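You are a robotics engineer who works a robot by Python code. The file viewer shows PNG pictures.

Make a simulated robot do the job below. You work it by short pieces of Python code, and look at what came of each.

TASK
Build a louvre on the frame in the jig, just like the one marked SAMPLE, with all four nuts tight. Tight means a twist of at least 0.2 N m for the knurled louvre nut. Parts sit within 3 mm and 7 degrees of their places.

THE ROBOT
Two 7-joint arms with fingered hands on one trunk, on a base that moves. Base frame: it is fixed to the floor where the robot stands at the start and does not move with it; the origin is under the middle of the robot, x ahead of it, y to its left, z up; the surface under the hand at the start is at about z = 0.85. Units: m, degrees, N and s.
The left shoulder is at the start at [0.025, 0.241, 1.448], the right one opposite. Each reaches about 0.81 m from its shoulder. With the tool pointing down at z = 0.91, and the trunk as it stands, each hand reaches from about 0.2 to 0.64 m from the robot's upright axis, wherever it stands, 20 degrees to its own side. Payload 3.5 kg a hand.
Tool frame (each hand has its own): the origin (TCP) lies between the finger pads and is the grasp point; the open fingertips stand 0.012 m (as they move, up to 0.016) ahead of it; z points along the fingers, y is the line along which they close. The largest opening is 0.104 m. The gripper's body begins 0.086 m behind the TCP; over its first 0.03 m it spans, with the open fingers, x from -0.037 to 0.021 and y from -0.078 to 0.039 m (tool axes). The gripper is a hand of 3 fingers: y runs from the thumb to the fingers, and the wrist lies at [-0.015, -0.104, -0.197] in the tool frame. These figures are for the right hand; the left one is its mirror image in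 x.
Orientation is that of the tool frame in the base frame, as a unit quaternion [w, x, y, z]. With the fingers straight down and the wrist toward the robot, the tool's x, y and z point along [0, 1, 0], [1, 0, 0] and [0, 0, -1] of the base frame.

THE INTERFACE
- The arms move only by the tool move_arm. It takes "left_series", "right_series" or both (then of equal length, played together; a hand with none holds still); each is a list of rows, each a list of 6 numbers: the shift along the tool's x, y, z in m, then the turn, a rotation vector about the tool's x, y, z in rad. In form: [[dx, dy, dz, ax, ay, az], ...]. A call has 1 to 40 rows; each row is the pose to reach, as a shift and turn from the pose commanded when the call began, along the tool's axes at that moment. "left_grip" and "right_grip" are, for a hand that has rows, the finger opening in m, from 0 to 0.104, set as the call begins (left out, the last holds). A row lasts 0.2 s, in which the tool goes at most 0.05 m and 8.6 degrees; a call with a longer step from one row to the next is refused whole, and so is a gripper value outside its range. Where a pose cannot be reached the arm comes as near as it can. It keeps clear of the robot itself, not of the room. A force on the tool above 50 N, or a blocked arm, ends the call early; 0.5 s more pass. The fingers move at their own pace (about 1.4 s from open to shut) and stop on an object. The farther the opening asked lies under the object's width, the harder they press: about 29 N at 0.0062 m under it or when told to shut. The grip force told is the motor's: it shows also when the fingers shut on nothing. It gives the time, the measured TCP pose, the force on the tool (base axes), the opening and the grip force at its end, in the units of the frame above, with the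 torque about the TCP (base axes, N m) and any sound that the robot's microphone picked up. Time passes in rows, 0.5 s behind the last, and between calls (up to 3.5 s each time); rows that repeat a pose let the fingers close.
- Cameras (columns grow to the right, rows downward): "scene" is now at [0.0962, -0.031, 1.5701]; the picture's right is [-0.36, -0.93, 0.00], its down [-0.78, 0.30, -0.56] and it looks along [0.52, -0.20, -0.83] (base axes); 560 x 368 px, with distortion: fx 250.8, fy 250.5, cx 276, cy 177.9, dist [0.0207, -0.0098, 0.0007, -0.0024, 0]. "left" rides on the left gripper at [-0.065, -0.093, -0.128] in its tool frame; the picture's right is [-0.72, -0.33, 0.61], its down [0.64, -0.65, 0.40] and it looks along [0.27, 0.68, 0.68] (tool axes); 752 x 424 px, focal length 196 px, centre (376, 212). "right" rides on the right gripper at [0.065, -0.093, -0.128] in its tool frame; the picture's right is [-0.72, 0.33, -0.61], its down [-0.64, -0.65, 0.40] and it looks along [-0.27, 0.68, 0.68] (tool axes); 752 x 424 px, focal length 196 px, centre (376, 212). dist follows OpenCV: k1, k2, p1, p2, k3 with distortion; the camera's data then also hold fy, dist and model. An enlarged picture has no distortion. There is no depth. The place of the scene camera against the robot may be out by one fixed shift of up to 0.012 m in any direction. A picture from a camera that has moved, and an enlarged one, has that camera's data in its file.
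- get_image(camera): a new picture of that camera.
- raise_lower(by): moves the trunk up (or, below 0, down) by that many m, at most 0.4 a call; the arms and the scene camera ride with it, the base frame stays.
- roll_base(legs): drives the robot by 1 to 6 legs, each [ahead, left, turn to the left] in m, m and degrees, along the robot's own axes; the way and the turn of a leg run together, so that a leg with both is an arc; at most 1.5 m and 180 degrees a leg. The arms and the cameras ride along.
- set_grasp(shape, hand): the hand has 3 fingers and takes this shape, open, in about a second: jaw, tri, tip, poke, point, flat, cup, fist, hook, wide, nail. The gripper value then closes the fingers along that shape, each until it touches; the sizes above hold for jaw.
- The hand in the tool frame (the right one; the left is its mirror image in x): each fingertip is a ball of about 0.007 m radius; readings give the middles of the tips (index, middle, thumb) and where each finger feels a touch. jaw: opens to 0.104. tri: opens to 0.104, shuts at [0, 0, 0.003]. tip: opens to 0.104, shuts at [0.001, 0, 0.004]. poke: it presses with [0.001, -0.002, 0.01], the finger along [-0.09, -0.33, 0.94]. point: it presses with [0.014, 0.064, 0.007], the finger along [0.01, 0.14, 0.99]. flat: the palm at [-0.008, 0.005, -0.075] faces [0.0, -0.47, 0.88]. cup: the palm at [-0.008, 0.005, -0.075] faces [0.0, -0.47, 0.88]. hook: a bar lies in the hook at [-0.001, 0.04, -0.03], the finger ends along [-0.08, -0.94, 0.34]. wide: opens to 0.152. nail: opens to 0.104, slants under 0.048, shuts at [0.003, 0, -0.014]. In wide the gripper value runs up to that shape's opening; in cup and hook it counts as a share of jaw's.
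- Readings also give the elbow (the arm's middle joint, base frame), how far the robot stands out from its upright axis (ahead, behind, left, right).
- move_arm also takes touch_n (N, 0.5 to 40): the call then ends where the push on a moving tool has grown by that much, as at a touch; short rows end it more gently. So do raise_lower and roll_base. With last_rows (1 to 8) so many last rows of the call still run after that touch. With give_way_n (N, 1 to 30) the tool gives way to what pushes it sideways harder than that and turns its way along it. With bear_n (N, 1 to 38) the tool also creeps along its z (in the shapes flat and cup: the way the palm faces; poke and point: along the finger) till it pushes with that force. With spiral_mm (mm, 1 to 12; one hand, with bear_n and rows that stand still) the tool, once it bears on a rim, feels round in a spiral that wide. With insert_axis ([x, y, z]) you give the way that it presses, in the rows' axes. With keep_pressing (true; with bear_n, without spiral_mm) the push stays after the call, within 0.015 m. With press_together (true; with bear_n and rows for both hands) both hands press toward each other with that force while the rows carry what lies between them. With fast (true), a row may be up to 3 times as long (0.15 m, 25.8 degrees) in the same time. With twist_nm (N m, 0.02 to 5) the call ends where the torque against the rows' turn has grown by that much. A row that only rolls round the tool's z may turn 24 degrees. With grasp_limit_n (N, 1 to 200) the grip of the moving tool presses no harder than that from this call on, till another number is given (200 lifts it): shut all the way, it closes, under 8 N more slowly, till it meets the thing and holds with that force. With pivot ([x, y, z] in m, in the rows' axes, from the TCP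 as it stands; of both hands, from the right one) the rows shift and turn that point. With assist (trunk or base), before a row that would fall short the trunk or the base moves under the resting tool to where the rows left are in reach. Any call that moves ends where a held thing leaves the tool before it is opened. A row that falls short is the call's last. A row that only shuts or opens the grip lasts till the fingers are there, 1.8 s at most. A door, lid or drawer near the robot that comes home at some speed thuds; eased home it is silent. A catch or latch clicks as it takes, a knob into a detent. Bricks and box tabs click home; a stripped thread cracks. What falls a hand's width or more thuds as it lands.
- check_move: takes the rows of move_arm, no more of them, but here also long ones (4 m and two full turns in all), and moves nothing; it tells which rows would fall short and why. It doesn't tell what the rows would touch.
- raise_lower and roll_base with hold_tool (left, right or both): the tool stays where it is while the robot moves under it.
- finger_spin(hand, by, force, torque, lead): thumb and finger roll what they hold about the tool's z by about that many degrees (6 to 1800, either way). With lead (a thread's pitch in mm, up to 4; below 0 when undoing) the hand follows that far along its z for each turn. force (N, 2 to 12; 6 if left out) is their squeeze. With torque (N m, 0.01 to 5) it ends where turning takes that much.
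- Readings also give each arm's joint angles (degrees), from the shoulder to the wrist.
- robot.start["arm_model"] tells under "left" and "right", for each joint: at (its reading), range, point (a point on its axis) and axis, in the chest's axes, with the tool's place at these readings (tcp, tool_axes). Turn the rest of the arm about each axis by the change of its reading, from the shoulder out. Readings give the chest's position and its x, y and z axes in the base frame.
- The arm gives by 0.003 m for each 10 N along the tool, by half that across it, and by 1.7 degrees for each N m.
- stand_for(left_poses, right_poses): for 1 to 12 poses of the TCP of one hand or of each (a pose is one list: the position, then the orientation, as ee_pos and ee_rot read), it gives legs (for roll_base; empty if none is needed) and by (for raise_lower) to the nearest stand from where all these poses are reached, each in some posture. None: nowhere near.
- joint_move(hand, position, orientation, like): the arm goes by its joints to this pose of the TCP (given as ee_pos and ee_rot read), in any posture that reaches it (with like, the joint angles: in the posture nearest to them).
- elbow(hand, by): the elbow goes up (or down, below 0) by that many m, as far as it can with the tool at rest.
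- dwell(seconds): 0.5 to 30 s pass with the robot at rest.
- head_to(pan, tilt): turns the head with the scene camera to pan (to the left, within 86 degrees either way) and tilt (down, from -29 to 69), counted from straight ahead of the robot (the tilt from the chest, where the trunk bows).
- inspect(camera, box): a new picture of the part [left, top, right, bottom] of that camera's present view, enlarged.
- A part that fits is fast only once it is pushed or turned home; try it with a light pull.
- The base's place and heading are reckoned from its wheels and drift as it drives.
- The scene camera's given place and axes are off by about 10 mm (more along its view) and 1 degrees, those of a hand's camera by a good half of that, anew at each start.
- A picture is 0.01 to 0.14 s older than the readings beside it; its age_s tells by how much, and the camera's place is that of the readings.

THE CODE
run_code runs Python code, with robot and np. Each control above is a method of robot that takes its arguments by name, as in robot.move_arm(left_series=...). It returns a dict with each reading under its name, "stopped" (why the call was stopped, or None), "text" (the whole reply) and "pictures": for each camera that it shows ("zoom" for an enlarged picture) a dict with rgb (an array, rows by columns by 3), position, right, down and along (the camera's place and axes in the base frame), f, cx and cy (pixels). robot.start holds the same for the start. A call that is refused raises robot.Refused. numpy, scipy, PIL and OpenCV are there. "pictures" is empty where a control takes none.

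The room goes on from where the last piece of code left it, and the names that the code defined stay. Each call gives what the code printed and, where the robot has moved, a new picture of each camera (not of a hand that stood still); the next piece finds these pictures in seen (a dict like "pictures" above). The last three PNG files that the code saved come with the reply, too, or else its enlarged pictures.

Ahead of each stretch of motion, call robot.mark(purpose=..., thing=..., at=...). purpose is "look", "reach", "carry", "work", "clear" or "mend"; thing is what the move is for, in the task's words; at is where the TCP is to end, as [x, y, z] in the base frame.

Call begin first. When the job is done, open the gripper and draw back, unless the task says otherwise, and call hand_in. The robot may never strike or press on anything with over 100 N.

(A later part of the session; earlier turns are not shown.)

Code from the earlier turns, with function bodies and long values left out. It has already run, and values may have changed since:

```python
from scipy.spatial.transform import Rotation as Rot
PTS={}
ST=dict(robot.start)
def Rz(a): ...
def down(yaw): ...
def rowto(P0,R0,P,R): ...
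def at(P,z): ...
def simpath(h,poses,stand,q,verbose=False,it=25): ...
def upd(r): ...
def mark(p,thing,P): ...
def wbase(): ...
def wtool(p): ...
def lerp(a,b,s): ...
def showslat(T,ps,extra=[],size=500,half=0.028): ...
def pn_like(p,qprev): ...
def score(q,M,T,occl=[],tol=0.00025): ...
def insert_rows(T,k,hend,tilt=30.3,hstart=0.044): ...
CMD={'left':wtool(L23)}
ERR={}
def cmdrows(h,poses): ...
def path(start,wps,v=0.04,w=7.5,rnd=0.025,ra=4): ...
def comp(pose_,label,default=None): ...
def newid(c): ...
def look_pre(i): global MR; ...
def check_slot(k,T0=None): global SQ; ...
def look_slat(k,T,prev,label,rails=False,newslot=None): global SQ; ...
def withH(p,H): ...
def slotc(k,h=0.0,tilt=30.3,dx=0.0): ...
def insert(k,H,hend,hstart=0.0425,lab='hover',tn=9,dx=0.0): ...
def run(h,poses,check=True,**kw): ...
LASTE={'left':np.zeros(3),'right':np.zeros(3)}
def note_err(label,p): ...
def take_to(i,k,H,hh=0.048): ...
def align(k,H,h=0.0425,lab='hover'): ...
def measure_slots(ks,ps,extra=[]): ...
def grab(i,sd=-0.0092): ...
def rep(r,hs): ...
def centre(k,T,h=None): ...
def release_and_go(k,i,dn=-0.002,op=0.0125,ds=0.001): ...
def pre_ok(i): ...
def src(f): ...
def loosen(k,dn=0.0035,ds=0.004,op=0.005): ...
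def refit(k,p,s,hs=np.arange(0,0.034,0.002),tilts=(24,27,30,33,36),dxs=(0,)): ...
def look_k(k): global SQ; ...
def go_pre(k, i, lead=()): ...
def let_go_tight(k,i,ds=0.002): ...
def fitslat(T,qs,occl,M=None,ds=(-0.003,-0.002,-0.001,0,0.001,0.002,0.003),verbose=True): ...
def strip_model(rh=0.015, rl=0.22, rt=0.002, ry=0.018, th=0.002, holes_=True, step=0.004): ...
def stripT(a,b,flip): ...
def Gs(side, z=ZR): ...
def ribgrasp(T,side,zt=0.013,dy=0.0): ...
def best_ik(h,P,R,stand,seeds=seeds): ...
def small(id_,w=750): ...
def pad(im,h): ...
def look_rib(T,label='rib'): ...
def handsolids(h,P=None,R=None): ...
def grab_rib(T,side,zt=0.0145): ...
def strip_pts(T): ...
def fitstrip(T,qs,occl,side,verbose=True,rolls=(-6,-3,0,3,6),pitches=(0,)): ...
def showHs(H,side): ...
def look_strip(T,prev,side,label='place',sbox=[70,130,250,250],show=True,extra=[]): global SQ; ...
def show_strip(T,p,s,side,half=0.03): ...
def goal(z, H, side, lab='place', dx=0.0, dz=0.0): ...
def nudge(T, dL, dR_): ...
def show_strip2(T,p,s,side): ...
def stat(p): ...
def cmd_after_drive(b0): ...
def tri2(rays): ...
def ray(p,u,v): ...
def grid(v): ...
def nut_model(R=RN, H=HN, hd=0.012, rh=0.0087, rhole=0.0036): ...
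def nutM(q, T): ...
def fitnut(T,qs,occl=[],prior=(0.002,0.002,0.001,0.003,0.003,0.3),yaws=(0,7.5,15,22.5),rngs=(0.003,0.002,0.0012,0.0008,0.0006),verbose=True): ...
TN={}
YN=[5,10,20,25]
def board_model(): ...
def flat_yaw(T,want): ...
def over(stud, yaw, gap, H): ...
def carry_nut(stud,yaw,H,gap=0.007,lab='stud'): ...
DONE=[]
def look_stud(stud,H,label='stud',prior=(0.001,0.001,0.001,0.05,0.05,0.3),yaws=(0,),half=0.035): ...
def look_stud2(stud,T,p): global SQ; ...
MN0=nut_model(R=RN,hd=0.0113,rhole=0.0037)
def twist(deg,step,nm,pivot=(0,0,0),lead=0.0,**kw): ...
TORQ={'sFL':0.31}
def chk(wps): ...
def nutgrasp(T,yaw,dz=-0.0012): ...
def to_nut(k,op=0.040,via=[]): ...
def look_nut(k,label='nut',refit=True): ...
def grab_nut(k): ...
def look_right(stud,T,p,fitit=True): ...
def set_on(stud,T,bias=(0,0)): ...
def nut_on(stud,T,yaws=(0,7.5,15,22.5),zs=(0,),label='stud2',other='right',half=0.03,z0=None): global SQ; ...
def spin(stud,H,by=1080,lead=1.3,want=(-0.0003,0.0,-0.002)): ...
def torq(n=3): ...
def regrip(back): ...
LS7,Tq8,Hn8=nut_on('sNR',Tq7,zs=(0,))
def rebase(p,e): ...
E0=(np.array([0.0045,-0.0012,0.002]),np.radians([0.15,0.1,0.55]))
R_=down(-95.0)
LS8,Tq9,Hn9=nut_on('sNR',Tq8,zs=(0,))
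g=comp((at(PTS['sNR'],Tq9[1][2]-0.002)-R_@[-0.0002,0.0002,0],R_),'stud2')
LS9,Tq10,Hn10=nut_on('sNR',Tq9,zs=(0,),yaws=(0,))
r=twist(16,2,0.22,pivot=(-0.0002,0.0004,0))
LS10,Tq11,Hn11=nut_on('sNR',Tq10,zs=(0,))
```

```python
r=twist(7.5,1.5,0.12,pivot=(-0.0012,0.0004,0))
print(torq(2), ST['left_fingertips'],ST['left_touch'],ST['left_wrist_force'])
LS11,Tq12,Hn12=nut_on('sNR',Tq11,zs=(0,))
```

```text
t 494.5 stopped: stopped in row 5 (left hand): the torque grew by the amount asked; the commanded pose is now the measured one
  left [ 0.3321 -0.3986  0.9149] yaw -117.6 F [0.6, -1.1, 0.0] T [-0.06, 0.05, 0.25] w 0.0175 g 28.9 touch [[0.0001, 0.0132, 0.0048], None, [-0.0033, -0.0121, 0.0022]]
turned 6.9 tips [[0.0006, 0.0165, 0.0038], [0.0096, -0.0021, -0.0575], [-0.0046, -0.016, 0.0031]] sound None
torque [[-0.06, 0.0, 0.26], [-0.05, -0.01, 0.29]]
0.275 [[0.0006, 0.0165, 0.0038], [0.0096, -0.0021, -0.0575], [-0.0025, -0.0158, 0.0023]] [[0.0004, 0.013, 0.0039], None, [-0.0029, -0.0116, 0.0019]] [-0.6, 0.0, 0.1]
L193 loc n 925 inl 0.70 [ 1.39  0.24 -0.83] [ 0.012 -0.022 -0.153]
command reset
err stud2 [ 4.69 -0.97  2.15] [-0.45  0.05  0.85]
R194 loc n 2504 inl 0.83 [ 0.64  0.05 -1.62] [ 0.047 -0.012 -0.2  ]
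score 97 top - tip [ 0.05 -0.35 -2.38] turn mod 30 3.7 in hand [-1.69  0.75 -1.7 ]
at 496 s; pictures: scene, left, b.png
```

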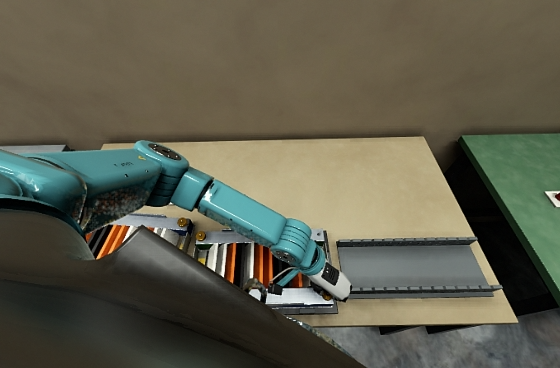

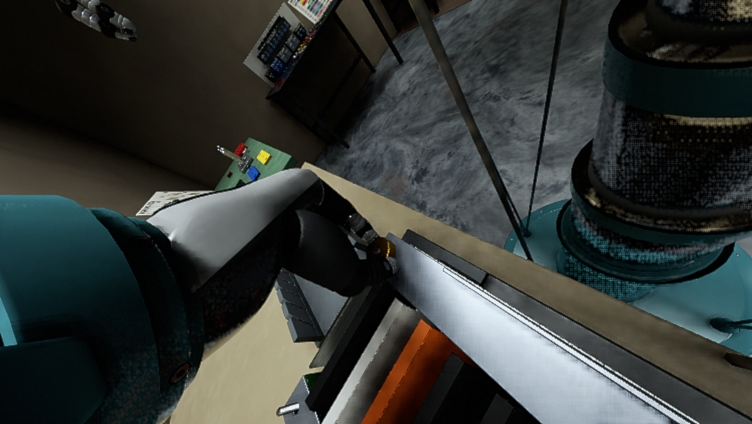

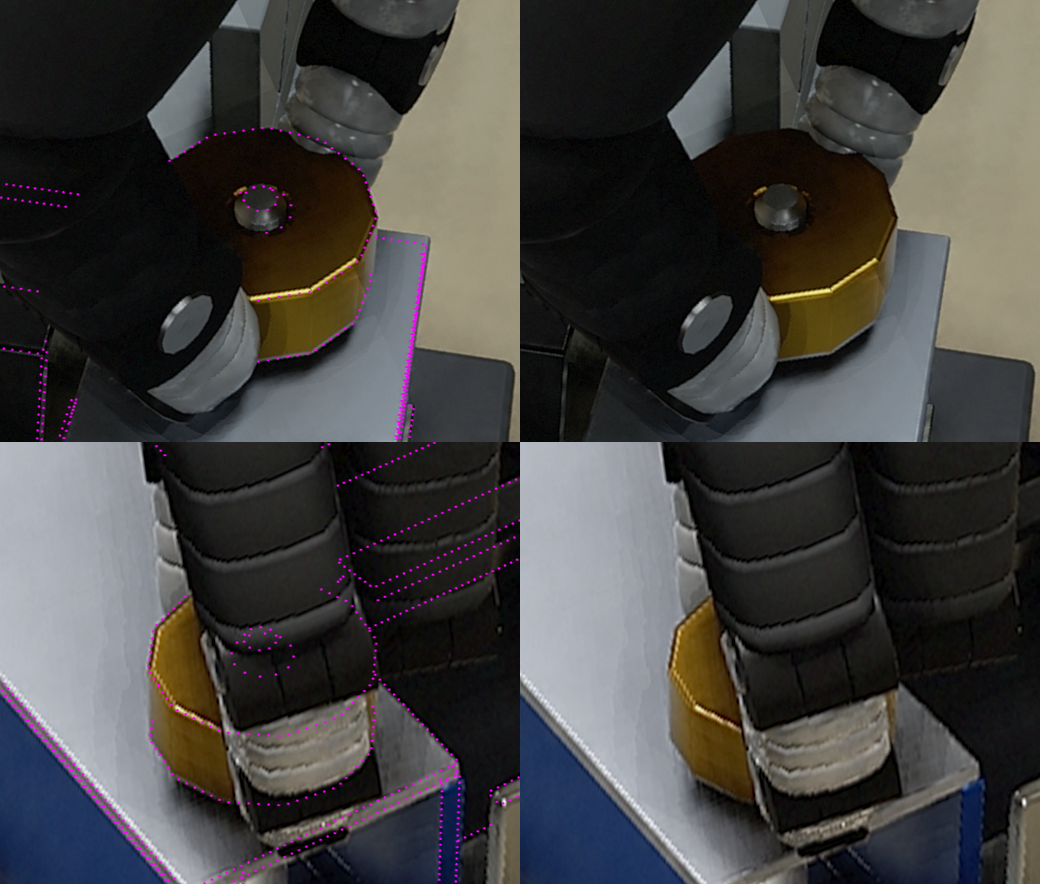

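```python
DONE.append((MN0,(Tq12[0],at(PTS['sNR'],0.9163)))); TORQ['sNR']=0.275
rebase(LS11,E0)
ERR['nut']=(np.array([0.002,0.003,0.0033]),ERR['nut'][1])
to_nut(2,op=0.036); LN=look_nut(2)
```

```text
26 rows
t 501.9 stopped: None
  left [0.6952 0.157  0.8907] yaw 10.9 F [-0.2, -0.2, 0.8] T [0.02, 0.02, 0.01] w 0.0362 g 0.0 touch None
[-2.9, 70.5, -52.6, 61.6, -3.8, -13.0, 120.6]
L195 loc n 178 inl 0.83 [ 1.94  0.52 -0.66] [ 0.083  0.03  -0.153]
err nut [1.63 1.35 2.6 ] [-0.04  0.25  0.25]
nut [63, 64, 53, 63] [0.6976 0.1584 0.8698] [ 0.  -0.  -5.1]
tips rel. nut (tool axes) [[-1.3, 24.2, -15.9], [-1.3, -27.6, -17.5]]
at 502 s; pictures: scene, left, b.png
```

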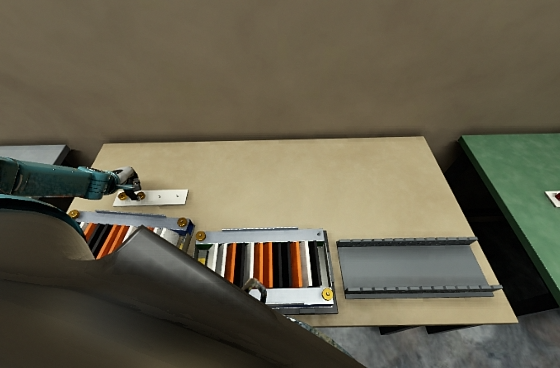

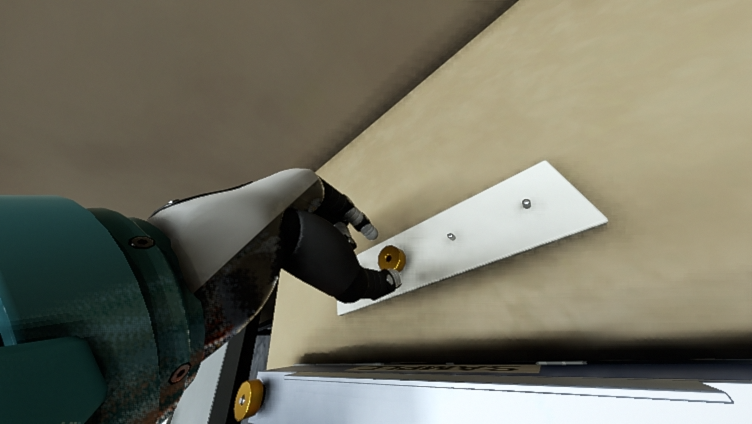

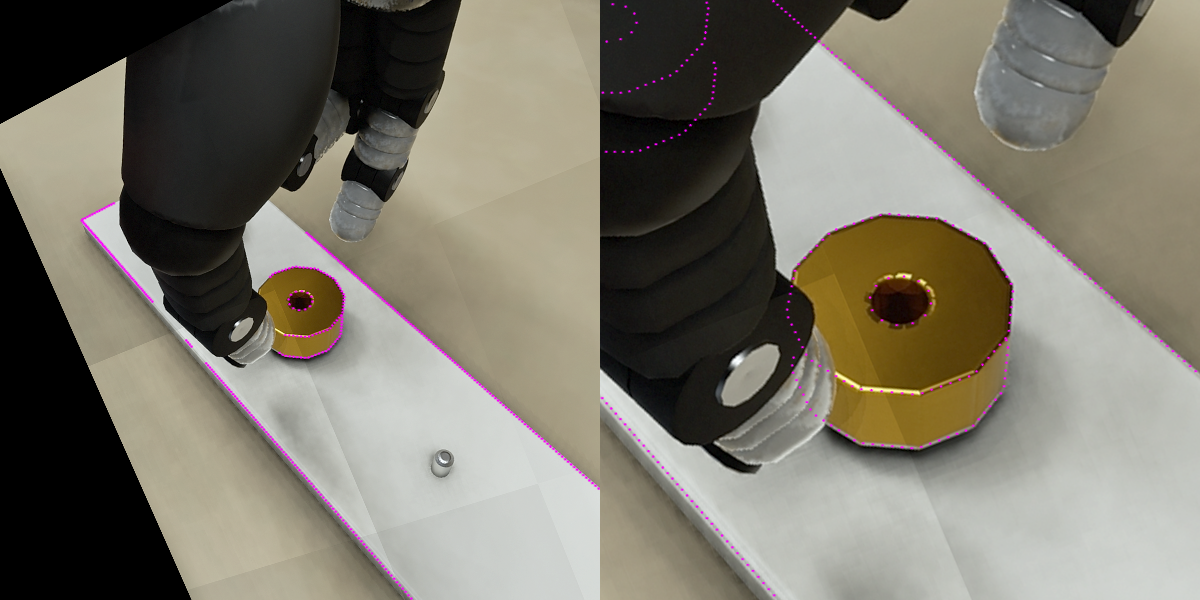

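```python
def nutgrasp(T,yaw,dz=-0.002): R=down(yaw); return T[1]+[0,0,dz]-R@[0.0,0.0,0],R
LN3,Tq,Hn=grab_nut(2)
ERR['stud']=(np.array([0.004,-0.001,0.002]),ERR['stud'][1])
carry_nut('sFR',-92,Hn,gap=0.008)
LS,Tq2,Hn2=look_stud('sFR',Hn); RS,Tq2b=look_right('sFR',Tq2,LS)
```

```text
t 503.5 stopped: None
  left [0.6957 0.1583 0.868 ] yaw 9.9 F [-0.3, -1.0, 0.2] T [0.04, -0.03, -0.02] w 0.0362 g 0.1 touch None
t 505.1 stopped: None
  left [0.6957 0.1584 0.8679] yaw 9.9 F [0.1, 0.11, 0.25] T [0.02, 0.01, 0.0] w 0.0212 g 16.5 touch [[0.0002, 0.0135, 0.0036], None, [0.0001, -0.0138, 0.0017]]
[[0.0004, 0.0165, 0.0041], [0.0083, -0.0042, -0.0533], [0.0001, -0.0183, 0.0016]]
L196 loc n 151 inl 0.89 [ 2.15  0.05 -1.51] [ 0.011  0.101 -0.011]
err nutg [1.82 1.07 1.74] [-0.09  0.24  0.21]
tips rel. nut (tool axes) [[0.1, 16.6, 7.0], [-0.2, -18.2, 4.5]]
nut [59] [0.6983 0.1583 0.8698] [-0.3  1.8 -7.2]
in hand [ 0.05  0.56 -2.86] touch middle [ 0.2 -0.1  2.6]
27 rows
t 510.9 stopped: None
  left [ 0.4904 -0.4067  0.9415] yaw -91.7 F [0.0, -0.3, -0.3] T [0.03, -0.02, 0.02] w 0.0209 g 16.4 touch [[0.0002, 0.0114, 0.004], None, [0.0006, -0.0133, 0.0031]]
[41.3, 36.1, -81.5, 89.6, 48.3, -30.5, 2.0] [[0.0005, 0.0162, 0.0044], [0.0085, -0.0026, -0.0593], [0.0001, -0.0183, 0.0016]]
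L197 loc n 1194 inl 0.77 [ 1.73 -0.7  -0.93] [-0.006 -0.128 -0.084]
err stud [ 4.45 -0.84  2.58] [0.12 0.2  0.41]
nut [61] [ 0.4925 -0.4076  0.9443] [  -1.3    0.3 -108.8]
in hand [ 0.09  0.15 -3.21] tilt (world) [ 1.1 -0.7] bottom - tip [0.17 0.79 8.91] top - tip [ 0.5   0.59 25.41]
touch middle [ 0.4 -0.9  3.6]
R198 loc n 3944 inl 0.81 [ 0.54  0.23 -1.57] [ 0.044 -0.014 -0.204]
two views: bottom - tip [0.04 0.92 9.04]
azimuth 37.8
at 511 s; pictures: scene, left, b.png, c.png
```

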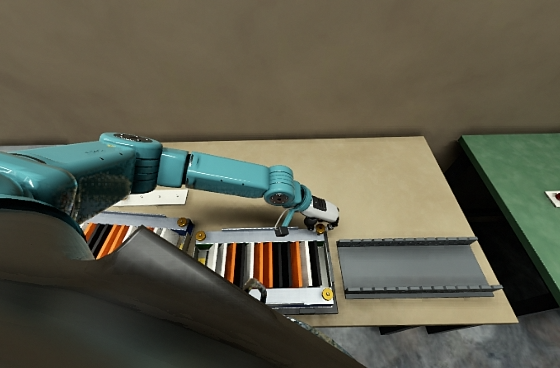

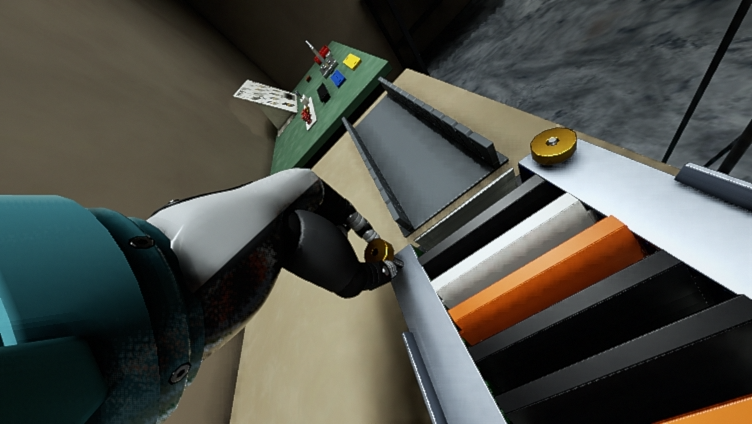

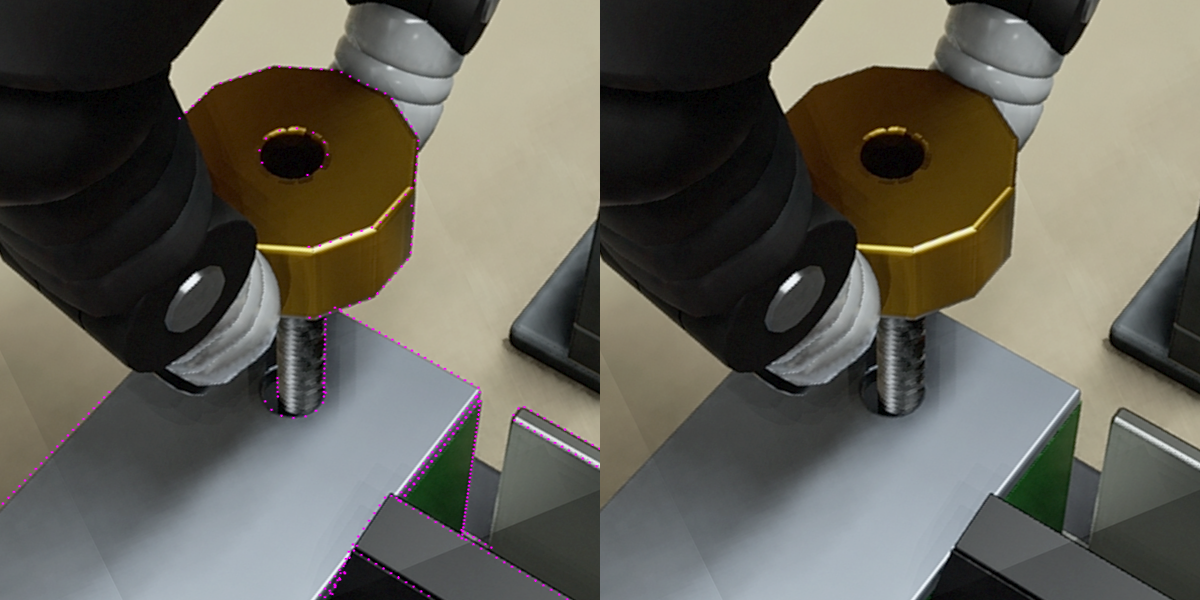

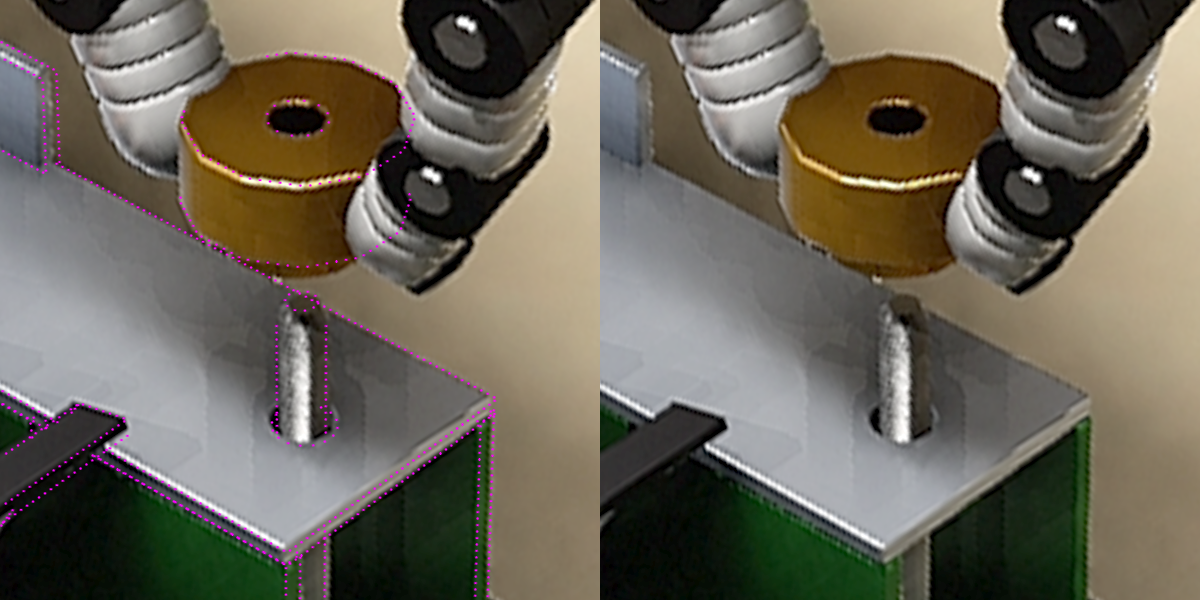

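```python
r=set_on('sFR',Tq2b,bias=(0.00015,-0.0004))
LS3,Tq4,Hn4=nut_on('sFR',Tq2b,yaws=(0,),z0=0.001,zs=(-0.001,0,0.002,0.005))
```

```text
t 513.8 stopped: stopped in row 12 (left hand): the force on the tool changed by as much as was asked; the commanded pose now lies on the row's line, as far along as the tool got
  left [ 0.4911 -0.409   0.9176] yaw -91.8 F [-0.1, 0.7, 1.3] T [0.03, 0.0, 0.01] w 0.0208 g 15.9 touch [[0.0009, 0.0126, 0.0041], None, [0.0, -0.0127, 0.0022]]
[[0.0005, 0.0162, 0.0044], [0.0085, -0.0026, -0.0593], [0.0001, -0.0183, 0.0016]] None
L199 loc n 1090 inl 0.78 [ 2.25 -0.95 -1.11] [-0.041 -0.124 -0.052]
command reset
err stud2 [ 4.45 -0.84  2.58] [0.1  0.19 0.5 ]
R200 loc n 3807 inl 0.82 [ 0.79  0.1  -1.98] [ 0.066 -0.001 -0.201]
score 102 top - tip [ 0.11 -0.35  1.6 ] turn mod 30 10.7 in hand [-0.21 -0.18 -3.35]
at 514 s; pictures: scene, left, b.png
```

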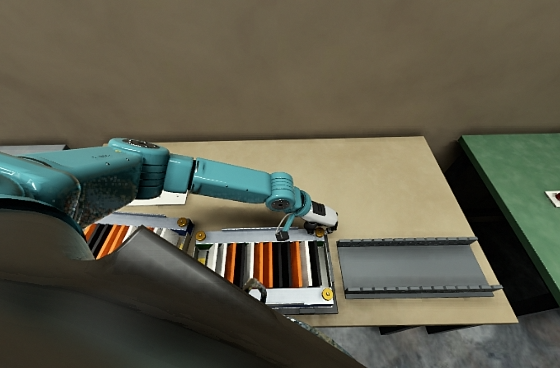

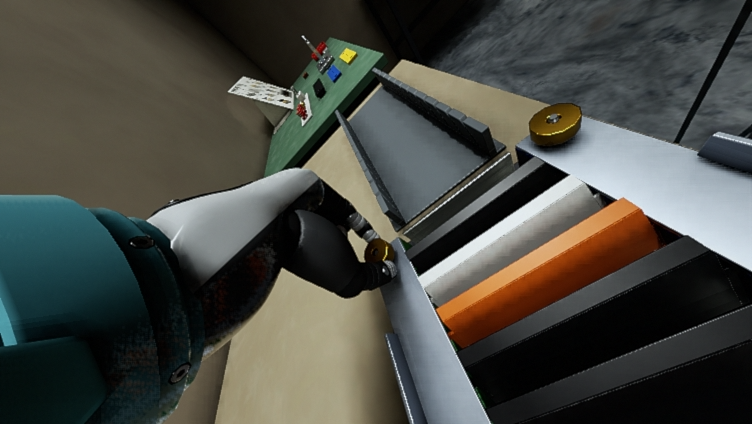

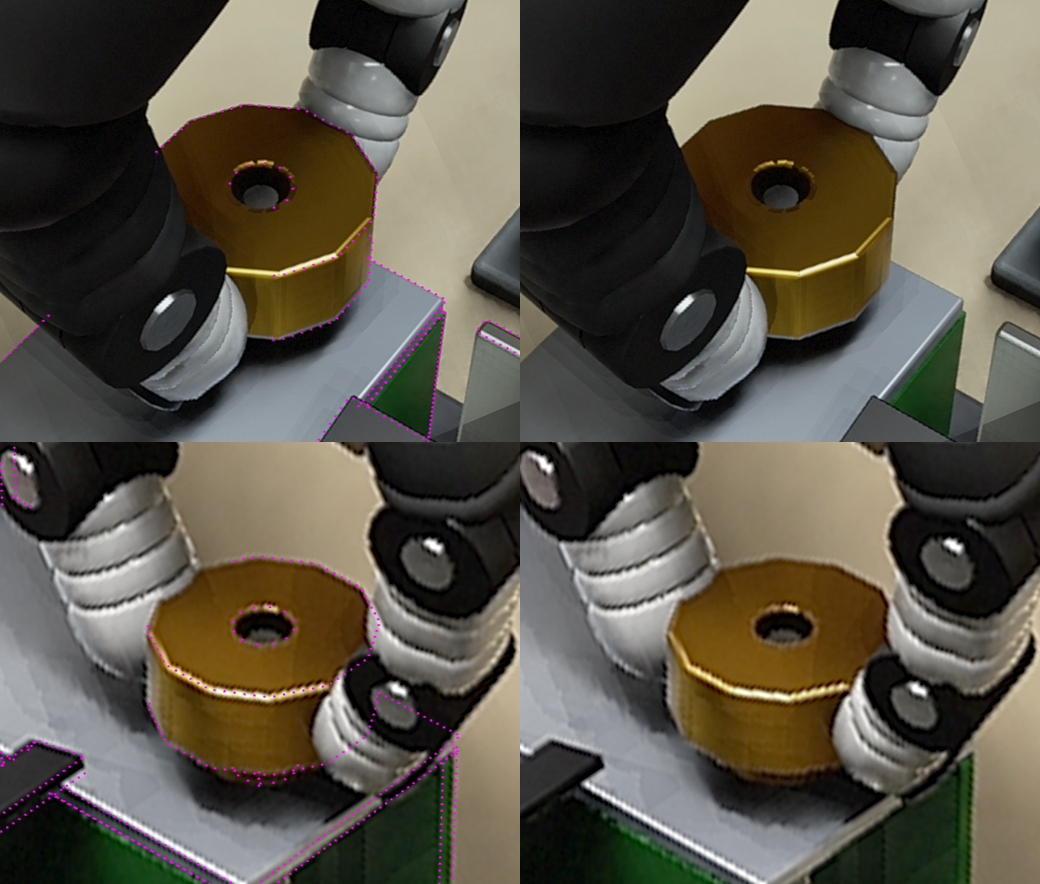

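```python
E0=(np.array([0.00445,-0.0008,0.0026]),np.radians([0.1,0.19,0.5]))
r=spin('sFR',Hn4,lead=1.0,want=(-0.0002,0.0,-0.0033))
LS4,Tq5,Hn5=nut_on('sFR',Tq4,z0=-0.003,zs=(0,0.001,0.002,0.004))
rows=[[0,0,0,0,0,float(np.radians(a))] for a in np.arange(10,101,10)]; print(robot.check_move(left_series=rows)['text'][:200])
```

```text
t 573.1 stopped: None
  left [ 0.49   -0.4069  0.9147] yaw -91.8 F [-0.3, -0.6, -1.0] T [-0.06, 0.02, 0.02] w 0.032 g 0.0 touch None
  | fingers rolled: 1073.0
  | strokes: 30
, tilt: [30.0, 54.0]
fingers rolled: 1073.0
strokes: 30
None
L201 loc n 1079 inl 0.76 [ 2.65 -0.31 -1.71] [-0.018 -0.128 -0.013]
command reset
err stud2 [ 4.45 -0.84  2.58] [0.01 0.22 0.56]
R202 loc n 3796 inl 0.83 [ 0.77  0.21 -2.3 ] [ 0.081 -0.031 -0.193]
score 115 top - tip [ 0.23 -0.35 -2.61] turn mod 30 15.7 in hand [-0.71  0.39 -1.98]
left hand would fall short: row 10 (row 10: the arm is stretched; short by 0.003 m and 6.0 degrees; the last pose is in reach with the trunk moved by -0.1 m; with assist the robot looks for a place fr
at 573 s; pictures: scene, left, b.png
```

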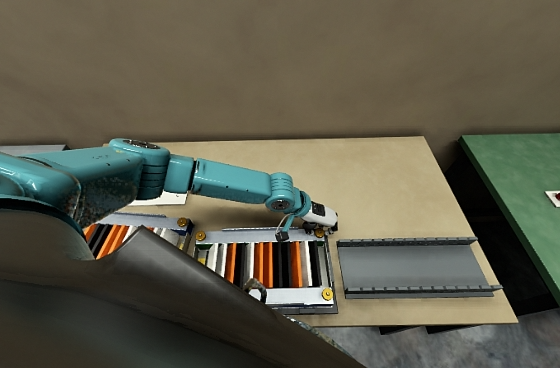

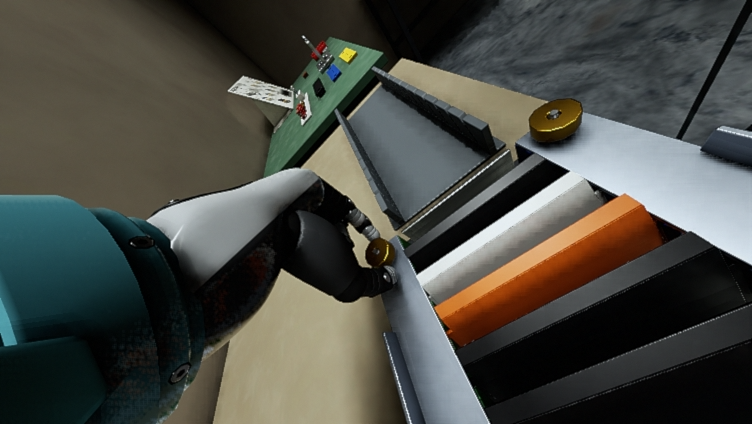

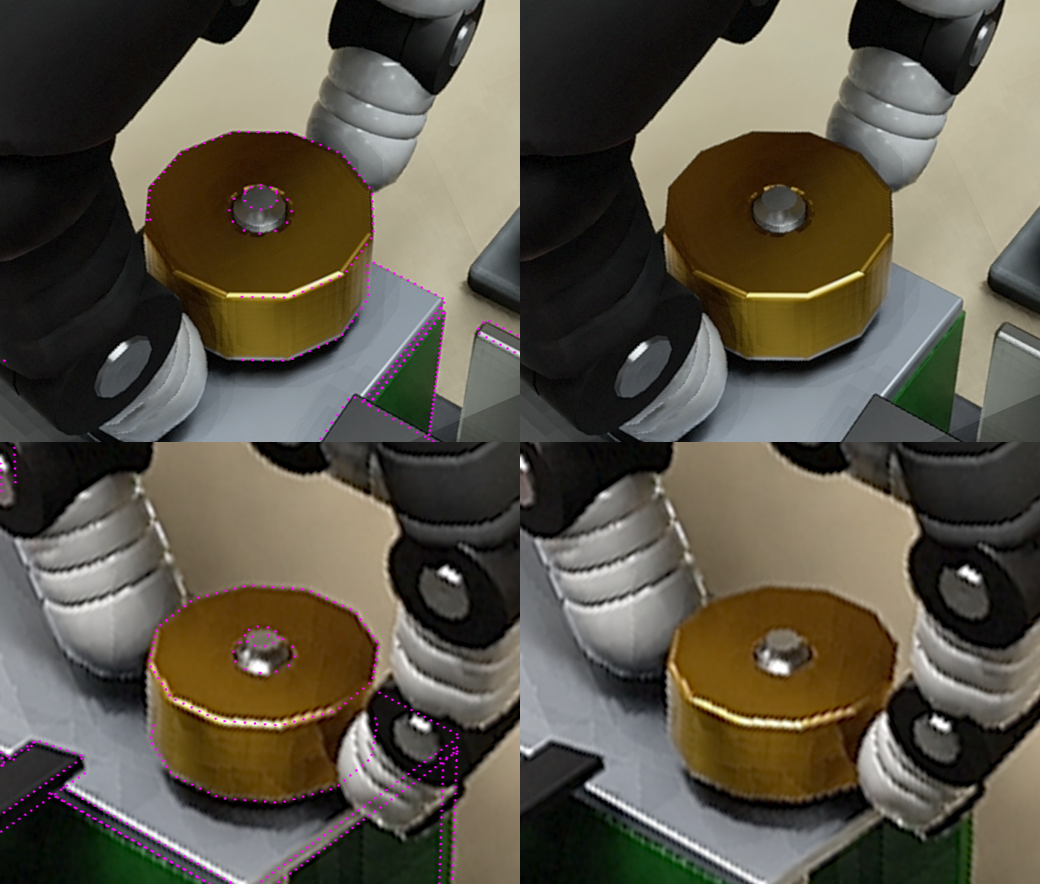

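```python
def tighten(stud,T,H,deg,nm=0.27,maxback=30):
    Pc,Rc=CMD['left']; y=np.degrees(np.arctan2(Rc[1,1],Rc[0,1]))+0.4
    fl=np.degrees(np.arctan2(T[0][1,0],T[0][0,0]))+15; back=(fl+10-y+4)%30-4
    print('yaw',round(y,1),'back',round(back,1))
    d=H[1]-np.array([0.0,0.0002,-0.002]); d[2]=0
    if back>4:
        n=int(np.ceil(back/8)); g=(Pc+Rc@d,Rc@Rz(-back)); run('left',[lerp(CMD['left'],g,(i+1)/n) for i in range(n)]); piv=(0,0.0002,0)
    else: piv=(H[1][0],H[1][1],0)
    r=upd(robot.move_arm(left_series=[[0,0,0,0,0,0]]*2,left_grip=0.0,grasp_limit_n=200)); rep(r,['left']); print(ST['left_fingertips'])
    t0=ST['left_wrist_torque'][2]
    return twist(deg,4,nm,pivot=piv)
r=tighten('sFR',Tq5,Hn5,92)
print(torq(2),ST['left_touch'],ST['left_wrist_force'])
LS5,Tq6,Hn6=nut_on('sFR',Tq5,zs=(0,))
```

```text
yaw -91.9 back 12.6
t 574.0 stopped: None
  left [ 0.4914 -0.4078  0.9153] yaw -79.4 F [-0.1, 0.0, -1.3] T [0.0, 0.0, -0.02] w 0.0267 g 0.0 touch None
t 575.4 stopped: None
  left [ 0.4914 -0.4078  0.9148] yaw -79.5 F [-0.25, -0.21, 0.04] T [-0.04, 0.0, 0.02] w 0.0166 g 28.9 touch [[-0.0008, 0.0131, 0.0041], None, [0.0009, -0.0118, 0.0035]]
[[-0.0016, 0.0164, 0.0041], [0.009, -0.0033, -0.0544], [0.0012, -0.0173, 0.0024]]
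t 581.9 stopped: None
  left [ 0.4921 -0.4078  0.913 ] yaw -170.9 F [0.7, 1.5, 0.4] T [0.01, 0.0, 0.3] w 0.0165 g 28.7 touch [[-0.001, 0.0127, 0.0039], None, [-0.0008, -0.0126, 0.0025]]
turned 91.4 tips [[0.0003, 0.0171, 0.0043], [0.0088, -0.0019, -0.0577], [-0.0017, -0.0163, 0.0029]] sound None
torque [[0.02, 0.01, 0.3], [0.01, 0.04, 0.28]]
0.29000000000000004 [[-0.0005, 0.0123, 0.0031], None, [-0.0008, -0.0131, 0.0029]] [0.5, 2.1, 1.0]
L203 loc n 2637 inl 0.71 [ 1.63 -0.82 -0.66] [-0.11   0.013 -0.078]
command reset
err stud2 [ 4.45 -0.84  2.58] [0.01 0.25 0.78]
R204 loc n 3787 inl 0.82 [ 0.68  0.1  -2.46] [ 0.095 -0.048 -0.19 ]
score 92 top - tip [ 0.01 -0.16 -2.94] turn mod 30 21.1 in hand [-0.47  0.56 -2.39]
at 583 s; pictures: scene, left, b.png
```

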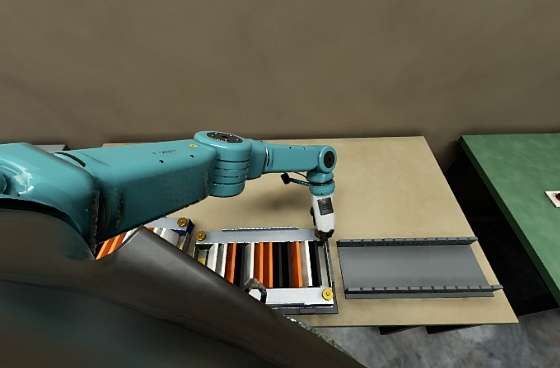

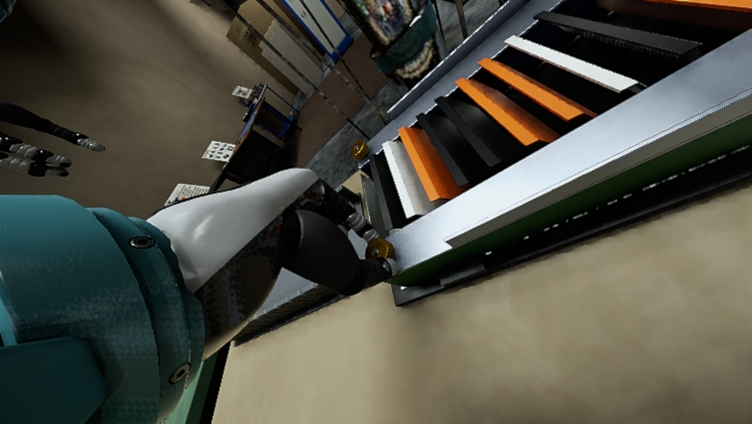

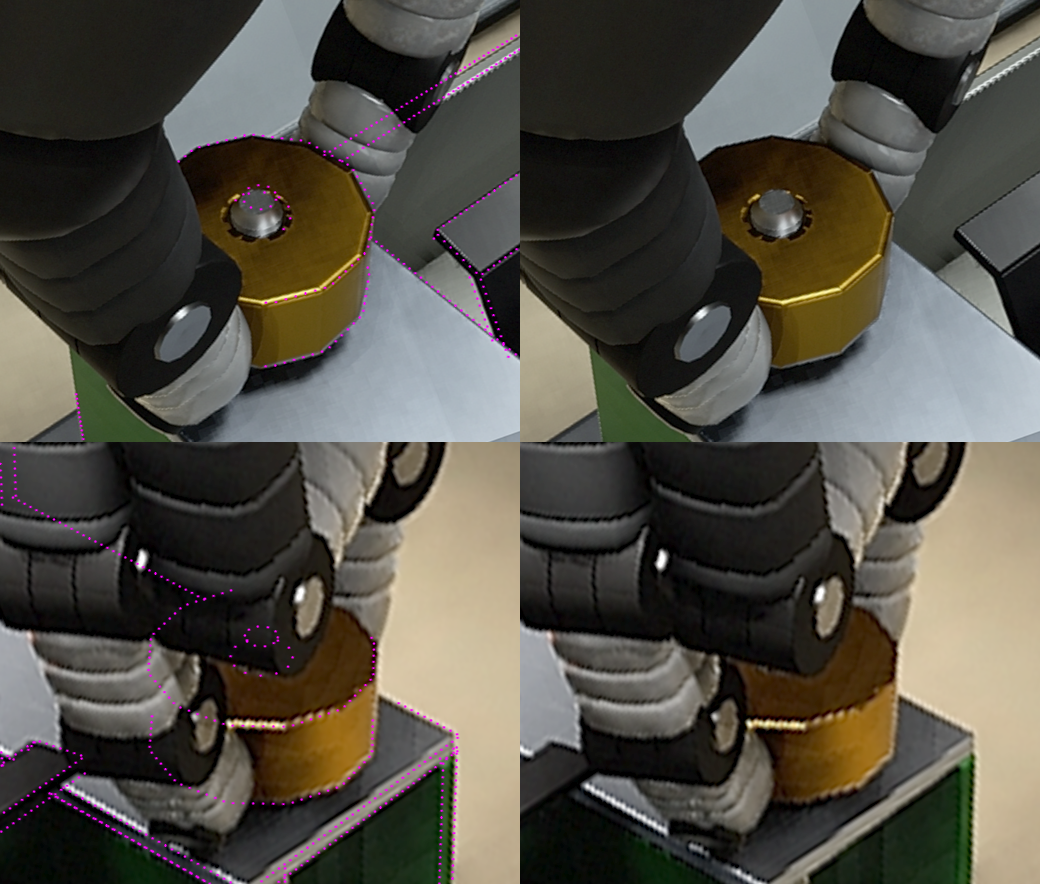

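```python
DONE.append((MN0,(Tq6[0],at(PTS['sFR'],0.9163)))); TORQ['sFR']=0.29
def cmdrows(h,poses):
    Pc,Rc=CMD[h]; rows=[list(rowto(Pc,Rc,P,R)) for P,R in poses]; prev=np.zeros(3)
    for row in rows:
        w=np.array(row[3:]); n=np.linalg.norm(w)
        if n>1e-6:
            alt=w*(1-2*np.pi/n)
            if np.linalg.norm(alt-prev)<np.linalg.norm(w-prev): w=alt
        row[3:]=[float(x) for x in w]; prev=w
    return rows
ERR['nut']=(np.array([0.0015,0.0015,0.0025]),ERR['nut'][1]); YN[3]=22
print(flat_yaw(TN[3],YN[3]))
to_nut(3,op=0.036); LN=look_nut(3)
```

```text
16.230012261690298
32 rows
t 590.5 stopped: None
  left [0.6988 0.2166 0.8916] yaw 16.0 F [0.2, -0.2, -1.0] T [0.01, -0.02, 0.04] w 0.0345 g 0.1 touch None
[20.2, 70.9, -94.2, 48.8, 127.9, 10.5, 12.1]
L205 loc n 185 inl 0.81 [ 1.69  0.09 -1.09] [0.021 0.011 0.005]
err nut [0.48 0.48 3.69] [0.04 0.11 0.25]
nut [63, 62, 60, 63] [0.7012 0.2186 0.8698] [ 0.  -0.  -1.7]
tips rel. nut (tool axes) [[-0.3, 23.7, -16.6], [-0.9, -27.7, -18.4]]
at 591 s; pictures: scene, left, b.png
```

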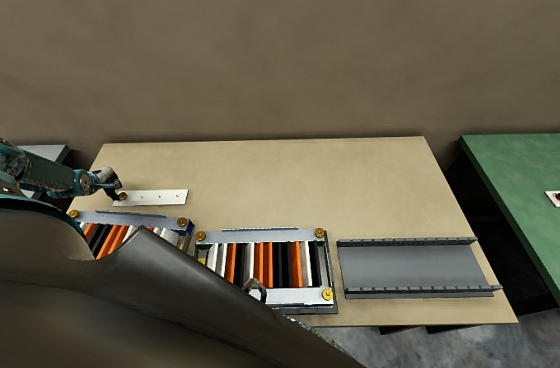

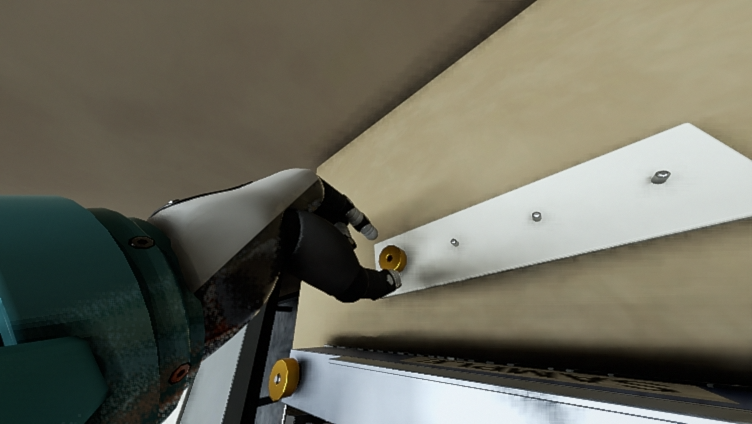

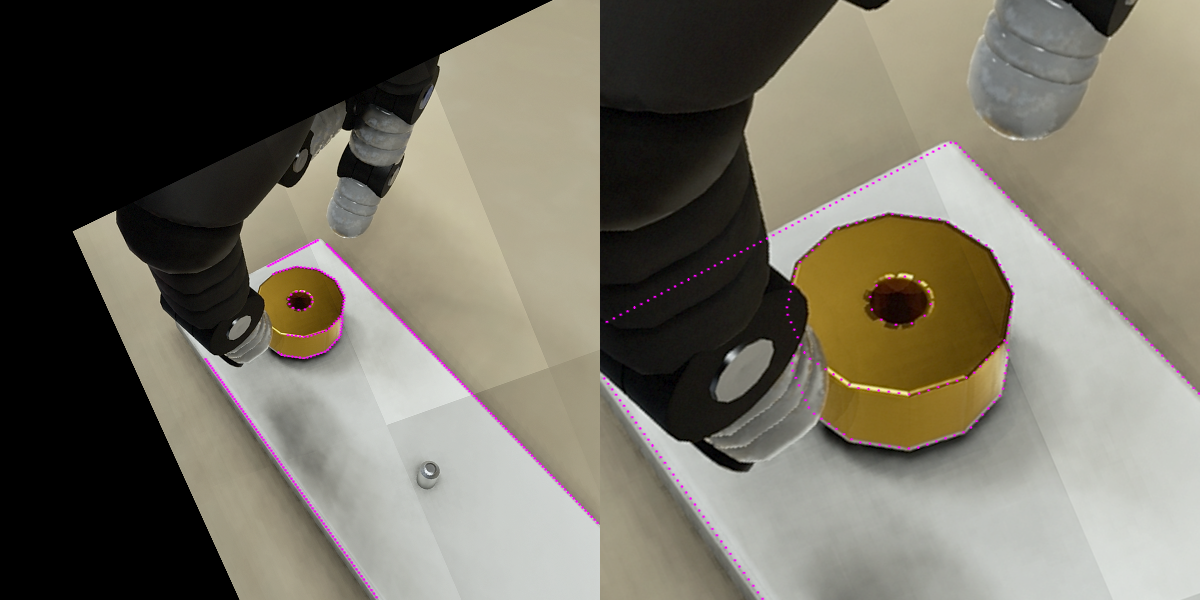

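```python
k=3; stud='sNL'
for y0 in (-45,-60,-80):
    print(y0,chk([(at(TN[k][1],0.868),down(13)),(at(TN[k][1],0.97),down(10)),(np.array([0.53,0.08,0.972]),down((y0+10)/2)),(at(PTS[stud],0.972),down(y0)),(at(PTS[stud],0.914),down(y0)),(at(PTS[stud],0.914),down(y0+20)),(at(PTS[stud],0.914),down(y0-40)),(at(PTS[stud],0.914),down(y0-95))]).split('\n')[0][:400])
st=wbase()+(1.449,)
ps=path((TN[3][1],down(13)),[(at(TN[3][1],0.972),down(10)),(at(PTS[stud],0.972),down(-60)),(at(PTS[stud],0.914),down(-60)),(at(PTS[stud],0.9139),down(-150))],v=0.05,w=12)
simpath('left',ps,st,np.array(ST['left_joint angles']),verbose=True);
```

```text
-45 every row is in reach
-60 every row is in reach
-80 every row is in reach
[0.701 0.219 0.879] [ 11.  65. -79.  39.  84.   7.  46.] err 0.0000 mg 37 j4 elbow [ 0.06  0.5  -0.15] wrist [ 0.13  0.65 -0.37]
[0.701 0.219 0.899] [  6.  70. -70.  48. 107.   6.  19.] err 0.0000 mg 46 j4 elbow [ 0.04  0.52 -0.12] wrist [ 0.13  0.65 -0.35]
[0.701 0.219 0.928] [ 10.  78. -79.  57. 124.   8.   7.] err 0.0000 mg 40 j5 elbow [ 0.04  0.53 -0.09] wrist [ 0.13  0.66 -0.32]
[0.7   0.217 0.966] [ 16.  86. -85.  68. 132.  10.  -1.] err 0.0000 mg 32 j5 elbow [ 0.04  0.54 -0.05] wrist [ 0.13  0.66 -0.28]
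[0.664 0.188 0.972] [ 13.  91. -85.  80. 129.  18.  -4.] err 0.0000 mg 35 j5 elbow [ 0.03  0.54 -0.02] wrist [ 0.11  0.62 -0.28]
[0.626 0.158 0.972] [ 10.  93. -86.  90. 126.  25.  -7.] err 0.0000 mg 38 j5 elbow [ 0.02  0.54 -0.01] wrist [ 0.09  0.59 -0.28]
[0.589 0.127 0.972] [  7.  95. -87.  98. 123.  31. -13.] err 0.0000 mg 41 j5 elbow [ 0.02  0.54 -0.  ] wrist [ 0.07  0.56 -0.28]
[0.551 0.097 0.972] [  5.  95. -88. 105. 121.  35. -20.] err 0.0000 mg 39 j4 elbow [ 0.02  0.54 -0.  ] wrist [ 0.05  0.52 -0.28]
[0.514 0.067 0.972] [  3.  94. -89. 111. 119.  39. -27.] err 0.0000 mg 33 j4 elbow [ 0.02  0.54 -0.01] wrist [ 0.04  0.49 -0.28]
[0.476 0.036 0.972] [  1.  93. -89. 117. 118.  42. -36.] err 0.0000 mg 27 j4 elbow [ 0.02  0.54 -0.01] wrist [ 0.03  0.46 -0.28]
[0.439 0.006 0.972] [ -1.  91. -89. 121. 118.  44. -47.] err 0.0000 mg 23 j4 elbow [ 0.02  0.54 -0.03] wrist [ 0.02  0.43 -0.28]
[ 0.401 -0.024  0.972] [ -3.  87. -90. 125. 119.  45. -58.] err 0.0000 mg 19 j4 elbow [ 0.02  0.54 -0.04] wrist [ 0.01  0.39 -0.28]
[ 0.363 -0.055  0.972] [ -4.  83. -90. 129. 121.  46. -71.] err 0.0000 mg 15 j4 elbow [ 0.02  0.54 -0.06] wrist [ 0.    0.36 -0.28]
[ 0.353 -0.063  0.932] [ -4.  75. -89. 120. 120.  44. -72.] err 0.0000 mg 24 j4 elbow [ 0.01  0.53 -0.1 ] wrist [-0.    0.35 -0.32]
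[ 0.353 -0.063  0.914] [ -3.  74. -89. 115. 116.  36. -73.] err 0.0000 mg 29 j4 elbow [ 0.02  0.52 -0.11] wrist [ 0.01  0.36 -0.34]
[ 0.353 -0.063  0.914] [ -1.  76. -88. 114. 111.  26. -76.] err 0.0000 mg 30 j4 elbow [ 0.02  0.53 -0.1 ] wrist [ 0.03  0.38 -0.34]
[ 0.353 -0.063  0.914] [  2.  77. -87. 113. 105.  16. -77.] err 0.0000 mg 31 j4 elbow [ 0.02  0.53 -0.1 ] wrist [ 0.04  0.39 -0.34]
[ 0.353 -0.063  0.914] [  3.  77. -85. 112.  93.   6. -72.] err 0.0000 mg 32 j4 elbow [ 0.03  0.53 -0.09] wrist [ 0.06  0.39 -0.34]
[ 0.353 -0.063  0.914] [  35.   75. -118.  111.   60.    5.  -43.] err 0.0000 mg 29 j3 elbow [ 0.07  0.53 -0.09] wrist [ 0.09  0.4  -0.34]
[ 0.353 -0.063  0.914] [  56.   70. -141.  110.   33.    5.  -18.] err 0.0000 mg 6 j3 elbow [ 0.11  0.52 -0.09] wrist [ 0.11  0.39 -0.34]
[ 0.353 -0.063  0.914] [  64.   65. -147.  110.    6.    6.    6.] err 0.0188 mg 0 j3 elbow [ 0.14  0.51 -0.08] wrist [ 0.13  0.39 -0.33]
[ 0.353 -0.063  0.914] [  66.   63. -147.  109.  -26.    7.   34.] err 0.0314 mg 0 j3 elbow [ 0.15  0.5  -0.08] wrist [ 0.15  0.38 -0.33]
[ 0.353 -0.063  0.914] [  62.   66. -142.  109.  -58.   13.   61.] err 0.0000 mg 5 j3 elbow [ 0.13  0.51 -0.09] wrist [ 0.14  0.38 -0.34]
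[ 0.353 -0.063  0.914] [  47.   70. -122.  109.  -76.   22.   73.] err 0.0000 mg 25 j3 elbow [ 0.1   0.52 -0.1 ] wrist [ 0.15  0.38 -0.34]
at 591 s; pictures: scene
```

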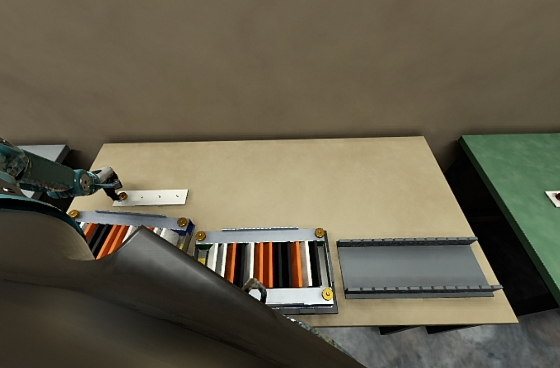

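```python
for y0 in (10,0,-10,-20):
    print(y0,chk([(at(TN[k][1],0.868),down(13)),(at(TN[k][1],0.965),down(10)),(np.array([0.53,0.08,0.965]),down((y0+10)/2)),(at(PTS[stud],0.96),down(y0)),(at(PTS[stud],0.914),down(y0)),(at(PTS[stud],0.914),down(y0+15)),(at(PTS[stud],0.914),down(y0-40)),(at(PTS[stud],0.914),down(y0-90))]).split('\n')[0][:400])
ps=path((TN[3][1],down(13)),[(at(TN[3][1],0.965),down(10)),(at(PTS[stud],0.96),down(0)),(at(PTS[stud],0.914),down(0)),(at(PTS[stud],0.9139),down(-90))],v=0.05,w=12)
simpath('left',ps,st,np.array(ST['left_joint angles']),verbose=True);
```

```text
10 every row is in reach
0 every row is in reach
-10 every row is in reach
-20 every row is in reach
[0.701 0.219 0.88 ] [ 11.  65. -78.  39.  84.   7.  45.] err 0.0000 mg 37 j4 elbow [ 0.06  0.5  -0.15] wrist [ 0.13  0.65 -0.37]
[0.701 0.219 0.9  ] [  6.  71. -70.  48. 107.   6.  19.] err 0.0000 mg 46 j4 elbow [ 0.04  0.52 -0.12] wrist [ 0.13  0.65 -0.35]
[0.701 0.219 0.93 ] [ 10.  78. -78.  58. 124.   9.   7.] err 0.0000 mg 40 j5 elbow [ 0.04  0.53 -0.09] wrist [ 0.13  0.66 -0.32]
[0.693 0.212 0.964] [ 17.  87. -87.  70. 137.  12.  -5.] err 0.0000 mg 27 j5 elbow [ 0.04  0.54 -0.04] wrist [ 0.12  0.65 -0.29]
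[0.655 0.181 0.964] [ 17.  91. -89.  84. 149.  21. -18.] err 0.0000 mg 15 j5 elbow [ 0.03  0.54 -0.02] wrist [ 0.11  0.6  -0.29]
[0.616 0.149 0.964] [ 13.  92. -89.  96. 152.  31. -23.] err 0.0000 mg 12 j5 elbow [ 0.02  0.54 -0.02] wrist [ 0.09  0.56 -0.29]
[0.577 0.118 0.963] [ 10.  92. -89. 105. 153.  41. -26.] err 0.0000 mg 11 j5 elbow [ 0.02  0.54 -0.02] wrist [ 0.08  0.51 -0.29]
[0.538 0.087 0.963] [  8.  91. -89. 113. 153.  50. -29.] err 0.0000 mg 11 j5 elbow [ 0.02  0.54 -0.02] wrist [ 0.06  0.46 -0.29]
[0.5   0.056 0.962] [  5.  88. -89. 120. 153.  60. -32.] err 0.0000 mg 11 j5 elbow [ 0.02  0.54 -0.04] wrist [ 0.05  0.42 -0.29]
[0.461 0.024 0.962] [  2.  83. -89. 125. 152.  69. -36.] err 0.0000 mg 12 j5 elbow [ 0.02  0.54 -0.06] wrist [ 0.03  0.37 -0.29]
[ 0.422 -0.007  0.961] [ -2.  77. -88. 129. 150.  78. -40.] err 0.0000 mg 14 j5 elbow [ 0.02  0.53 -0.1 ] wrist [ 0.02  0.33 -0.29]
[ 0.384 -0.038  0.96 ] [ -8.  69. -84. 131. 147.  86. -46.] err 0.0000 mg 13 j4 elbow [ 0.    0.51 -0.13] wrist [ 0.    0.28 -0.29]
[ 0.353 -0.063  0.944] [-14.  60. -79. 127. 143.  89. -51.] err 0.0000 mg 17 j4 elbow [-0.02  0.49 -0.17] wrist [-0.01  0.24 -0.31]
[ 0.353 -0.063  0.914] [-16.  58. -77. 120. 140.  80. -53.] err 0.0000 mg 24 j4 elbow [-0.02  0.48 -0.18] wrist [-0.01  0.25 -0.34]
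[ 0.353 -0.063  0.914] [-16.  62. -79. 120. 135.  72. -58.] err 0.0000 mg 24 j4 elbow [-0.02  0.49 -0.16] wrist [-0.02  0.27 -0.34]
[ 0.353 -0.063  0.914] [-14.  65. -81. 119. 130.  64. -62.] err 0.0000 mg 25 j4 elbow [-0.01  0.5  -0.15] wrist [-0.02  0.3  -0.34]
[ 0.353 -0.063  0.914] [-12.  68. -83. 118. 126.  56. -66.] err 0.0000 mg 26 j4 elbow [-0.    0.51 -0.13] wrist [-0.01  0.32 -0.34]
[ 0.353 -0.063  0.914] [-10.  71. -84. 117. 122.  47. -69.] err 0.0000 mg 27 j4 elbow [ 0.    0.52 -0.12] wrist [-0.01  0.34 -0.34]
[ 0.353 -0.063  0.914] [ -7.  74. -85. 116. 117.  37. -73.] err 0.0000 mg 28 j4 elbow [ 0.01  0.52 -0.11] wrist [ 0.01  0.36 -0.34]
[ 0.353 -0.063  0.914] [ -5.  75. -85. 115. 113.  30. -75.] err 0.0000 mg 29 j4 elbow [ 0.01  0.52 -0.1 ] wrist [ 0.02  0.37 -0.34]
[ 0.353 -0.063  0.914] [ -3.  76. -85. 114. 110.  23. -77.] err 0.0000 mg 30 j4 elbow [ 0.02  0.53 -0.1 ] wrist [ 0.03  0.38 -0.34]
[ 0.353 -0.063  0.914] [ -2.  76. -84. 114. 108.  19. -77.] err 0.0000 mg 30 j4 elbow [ 0.02  0.53 -0.1 ] wrist [ 0.04  0.38 -0.34]
[ 0.353 -0.063  0.914] [ -2.  77. -84. 113. 107.  17. -78.] err 0.0000 mg 31 j4 elbow [ 0.02  0.53 -0.1 ] wrist [ 0.04  0.38 -0.34]
at 591 s; pictures: scene
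```

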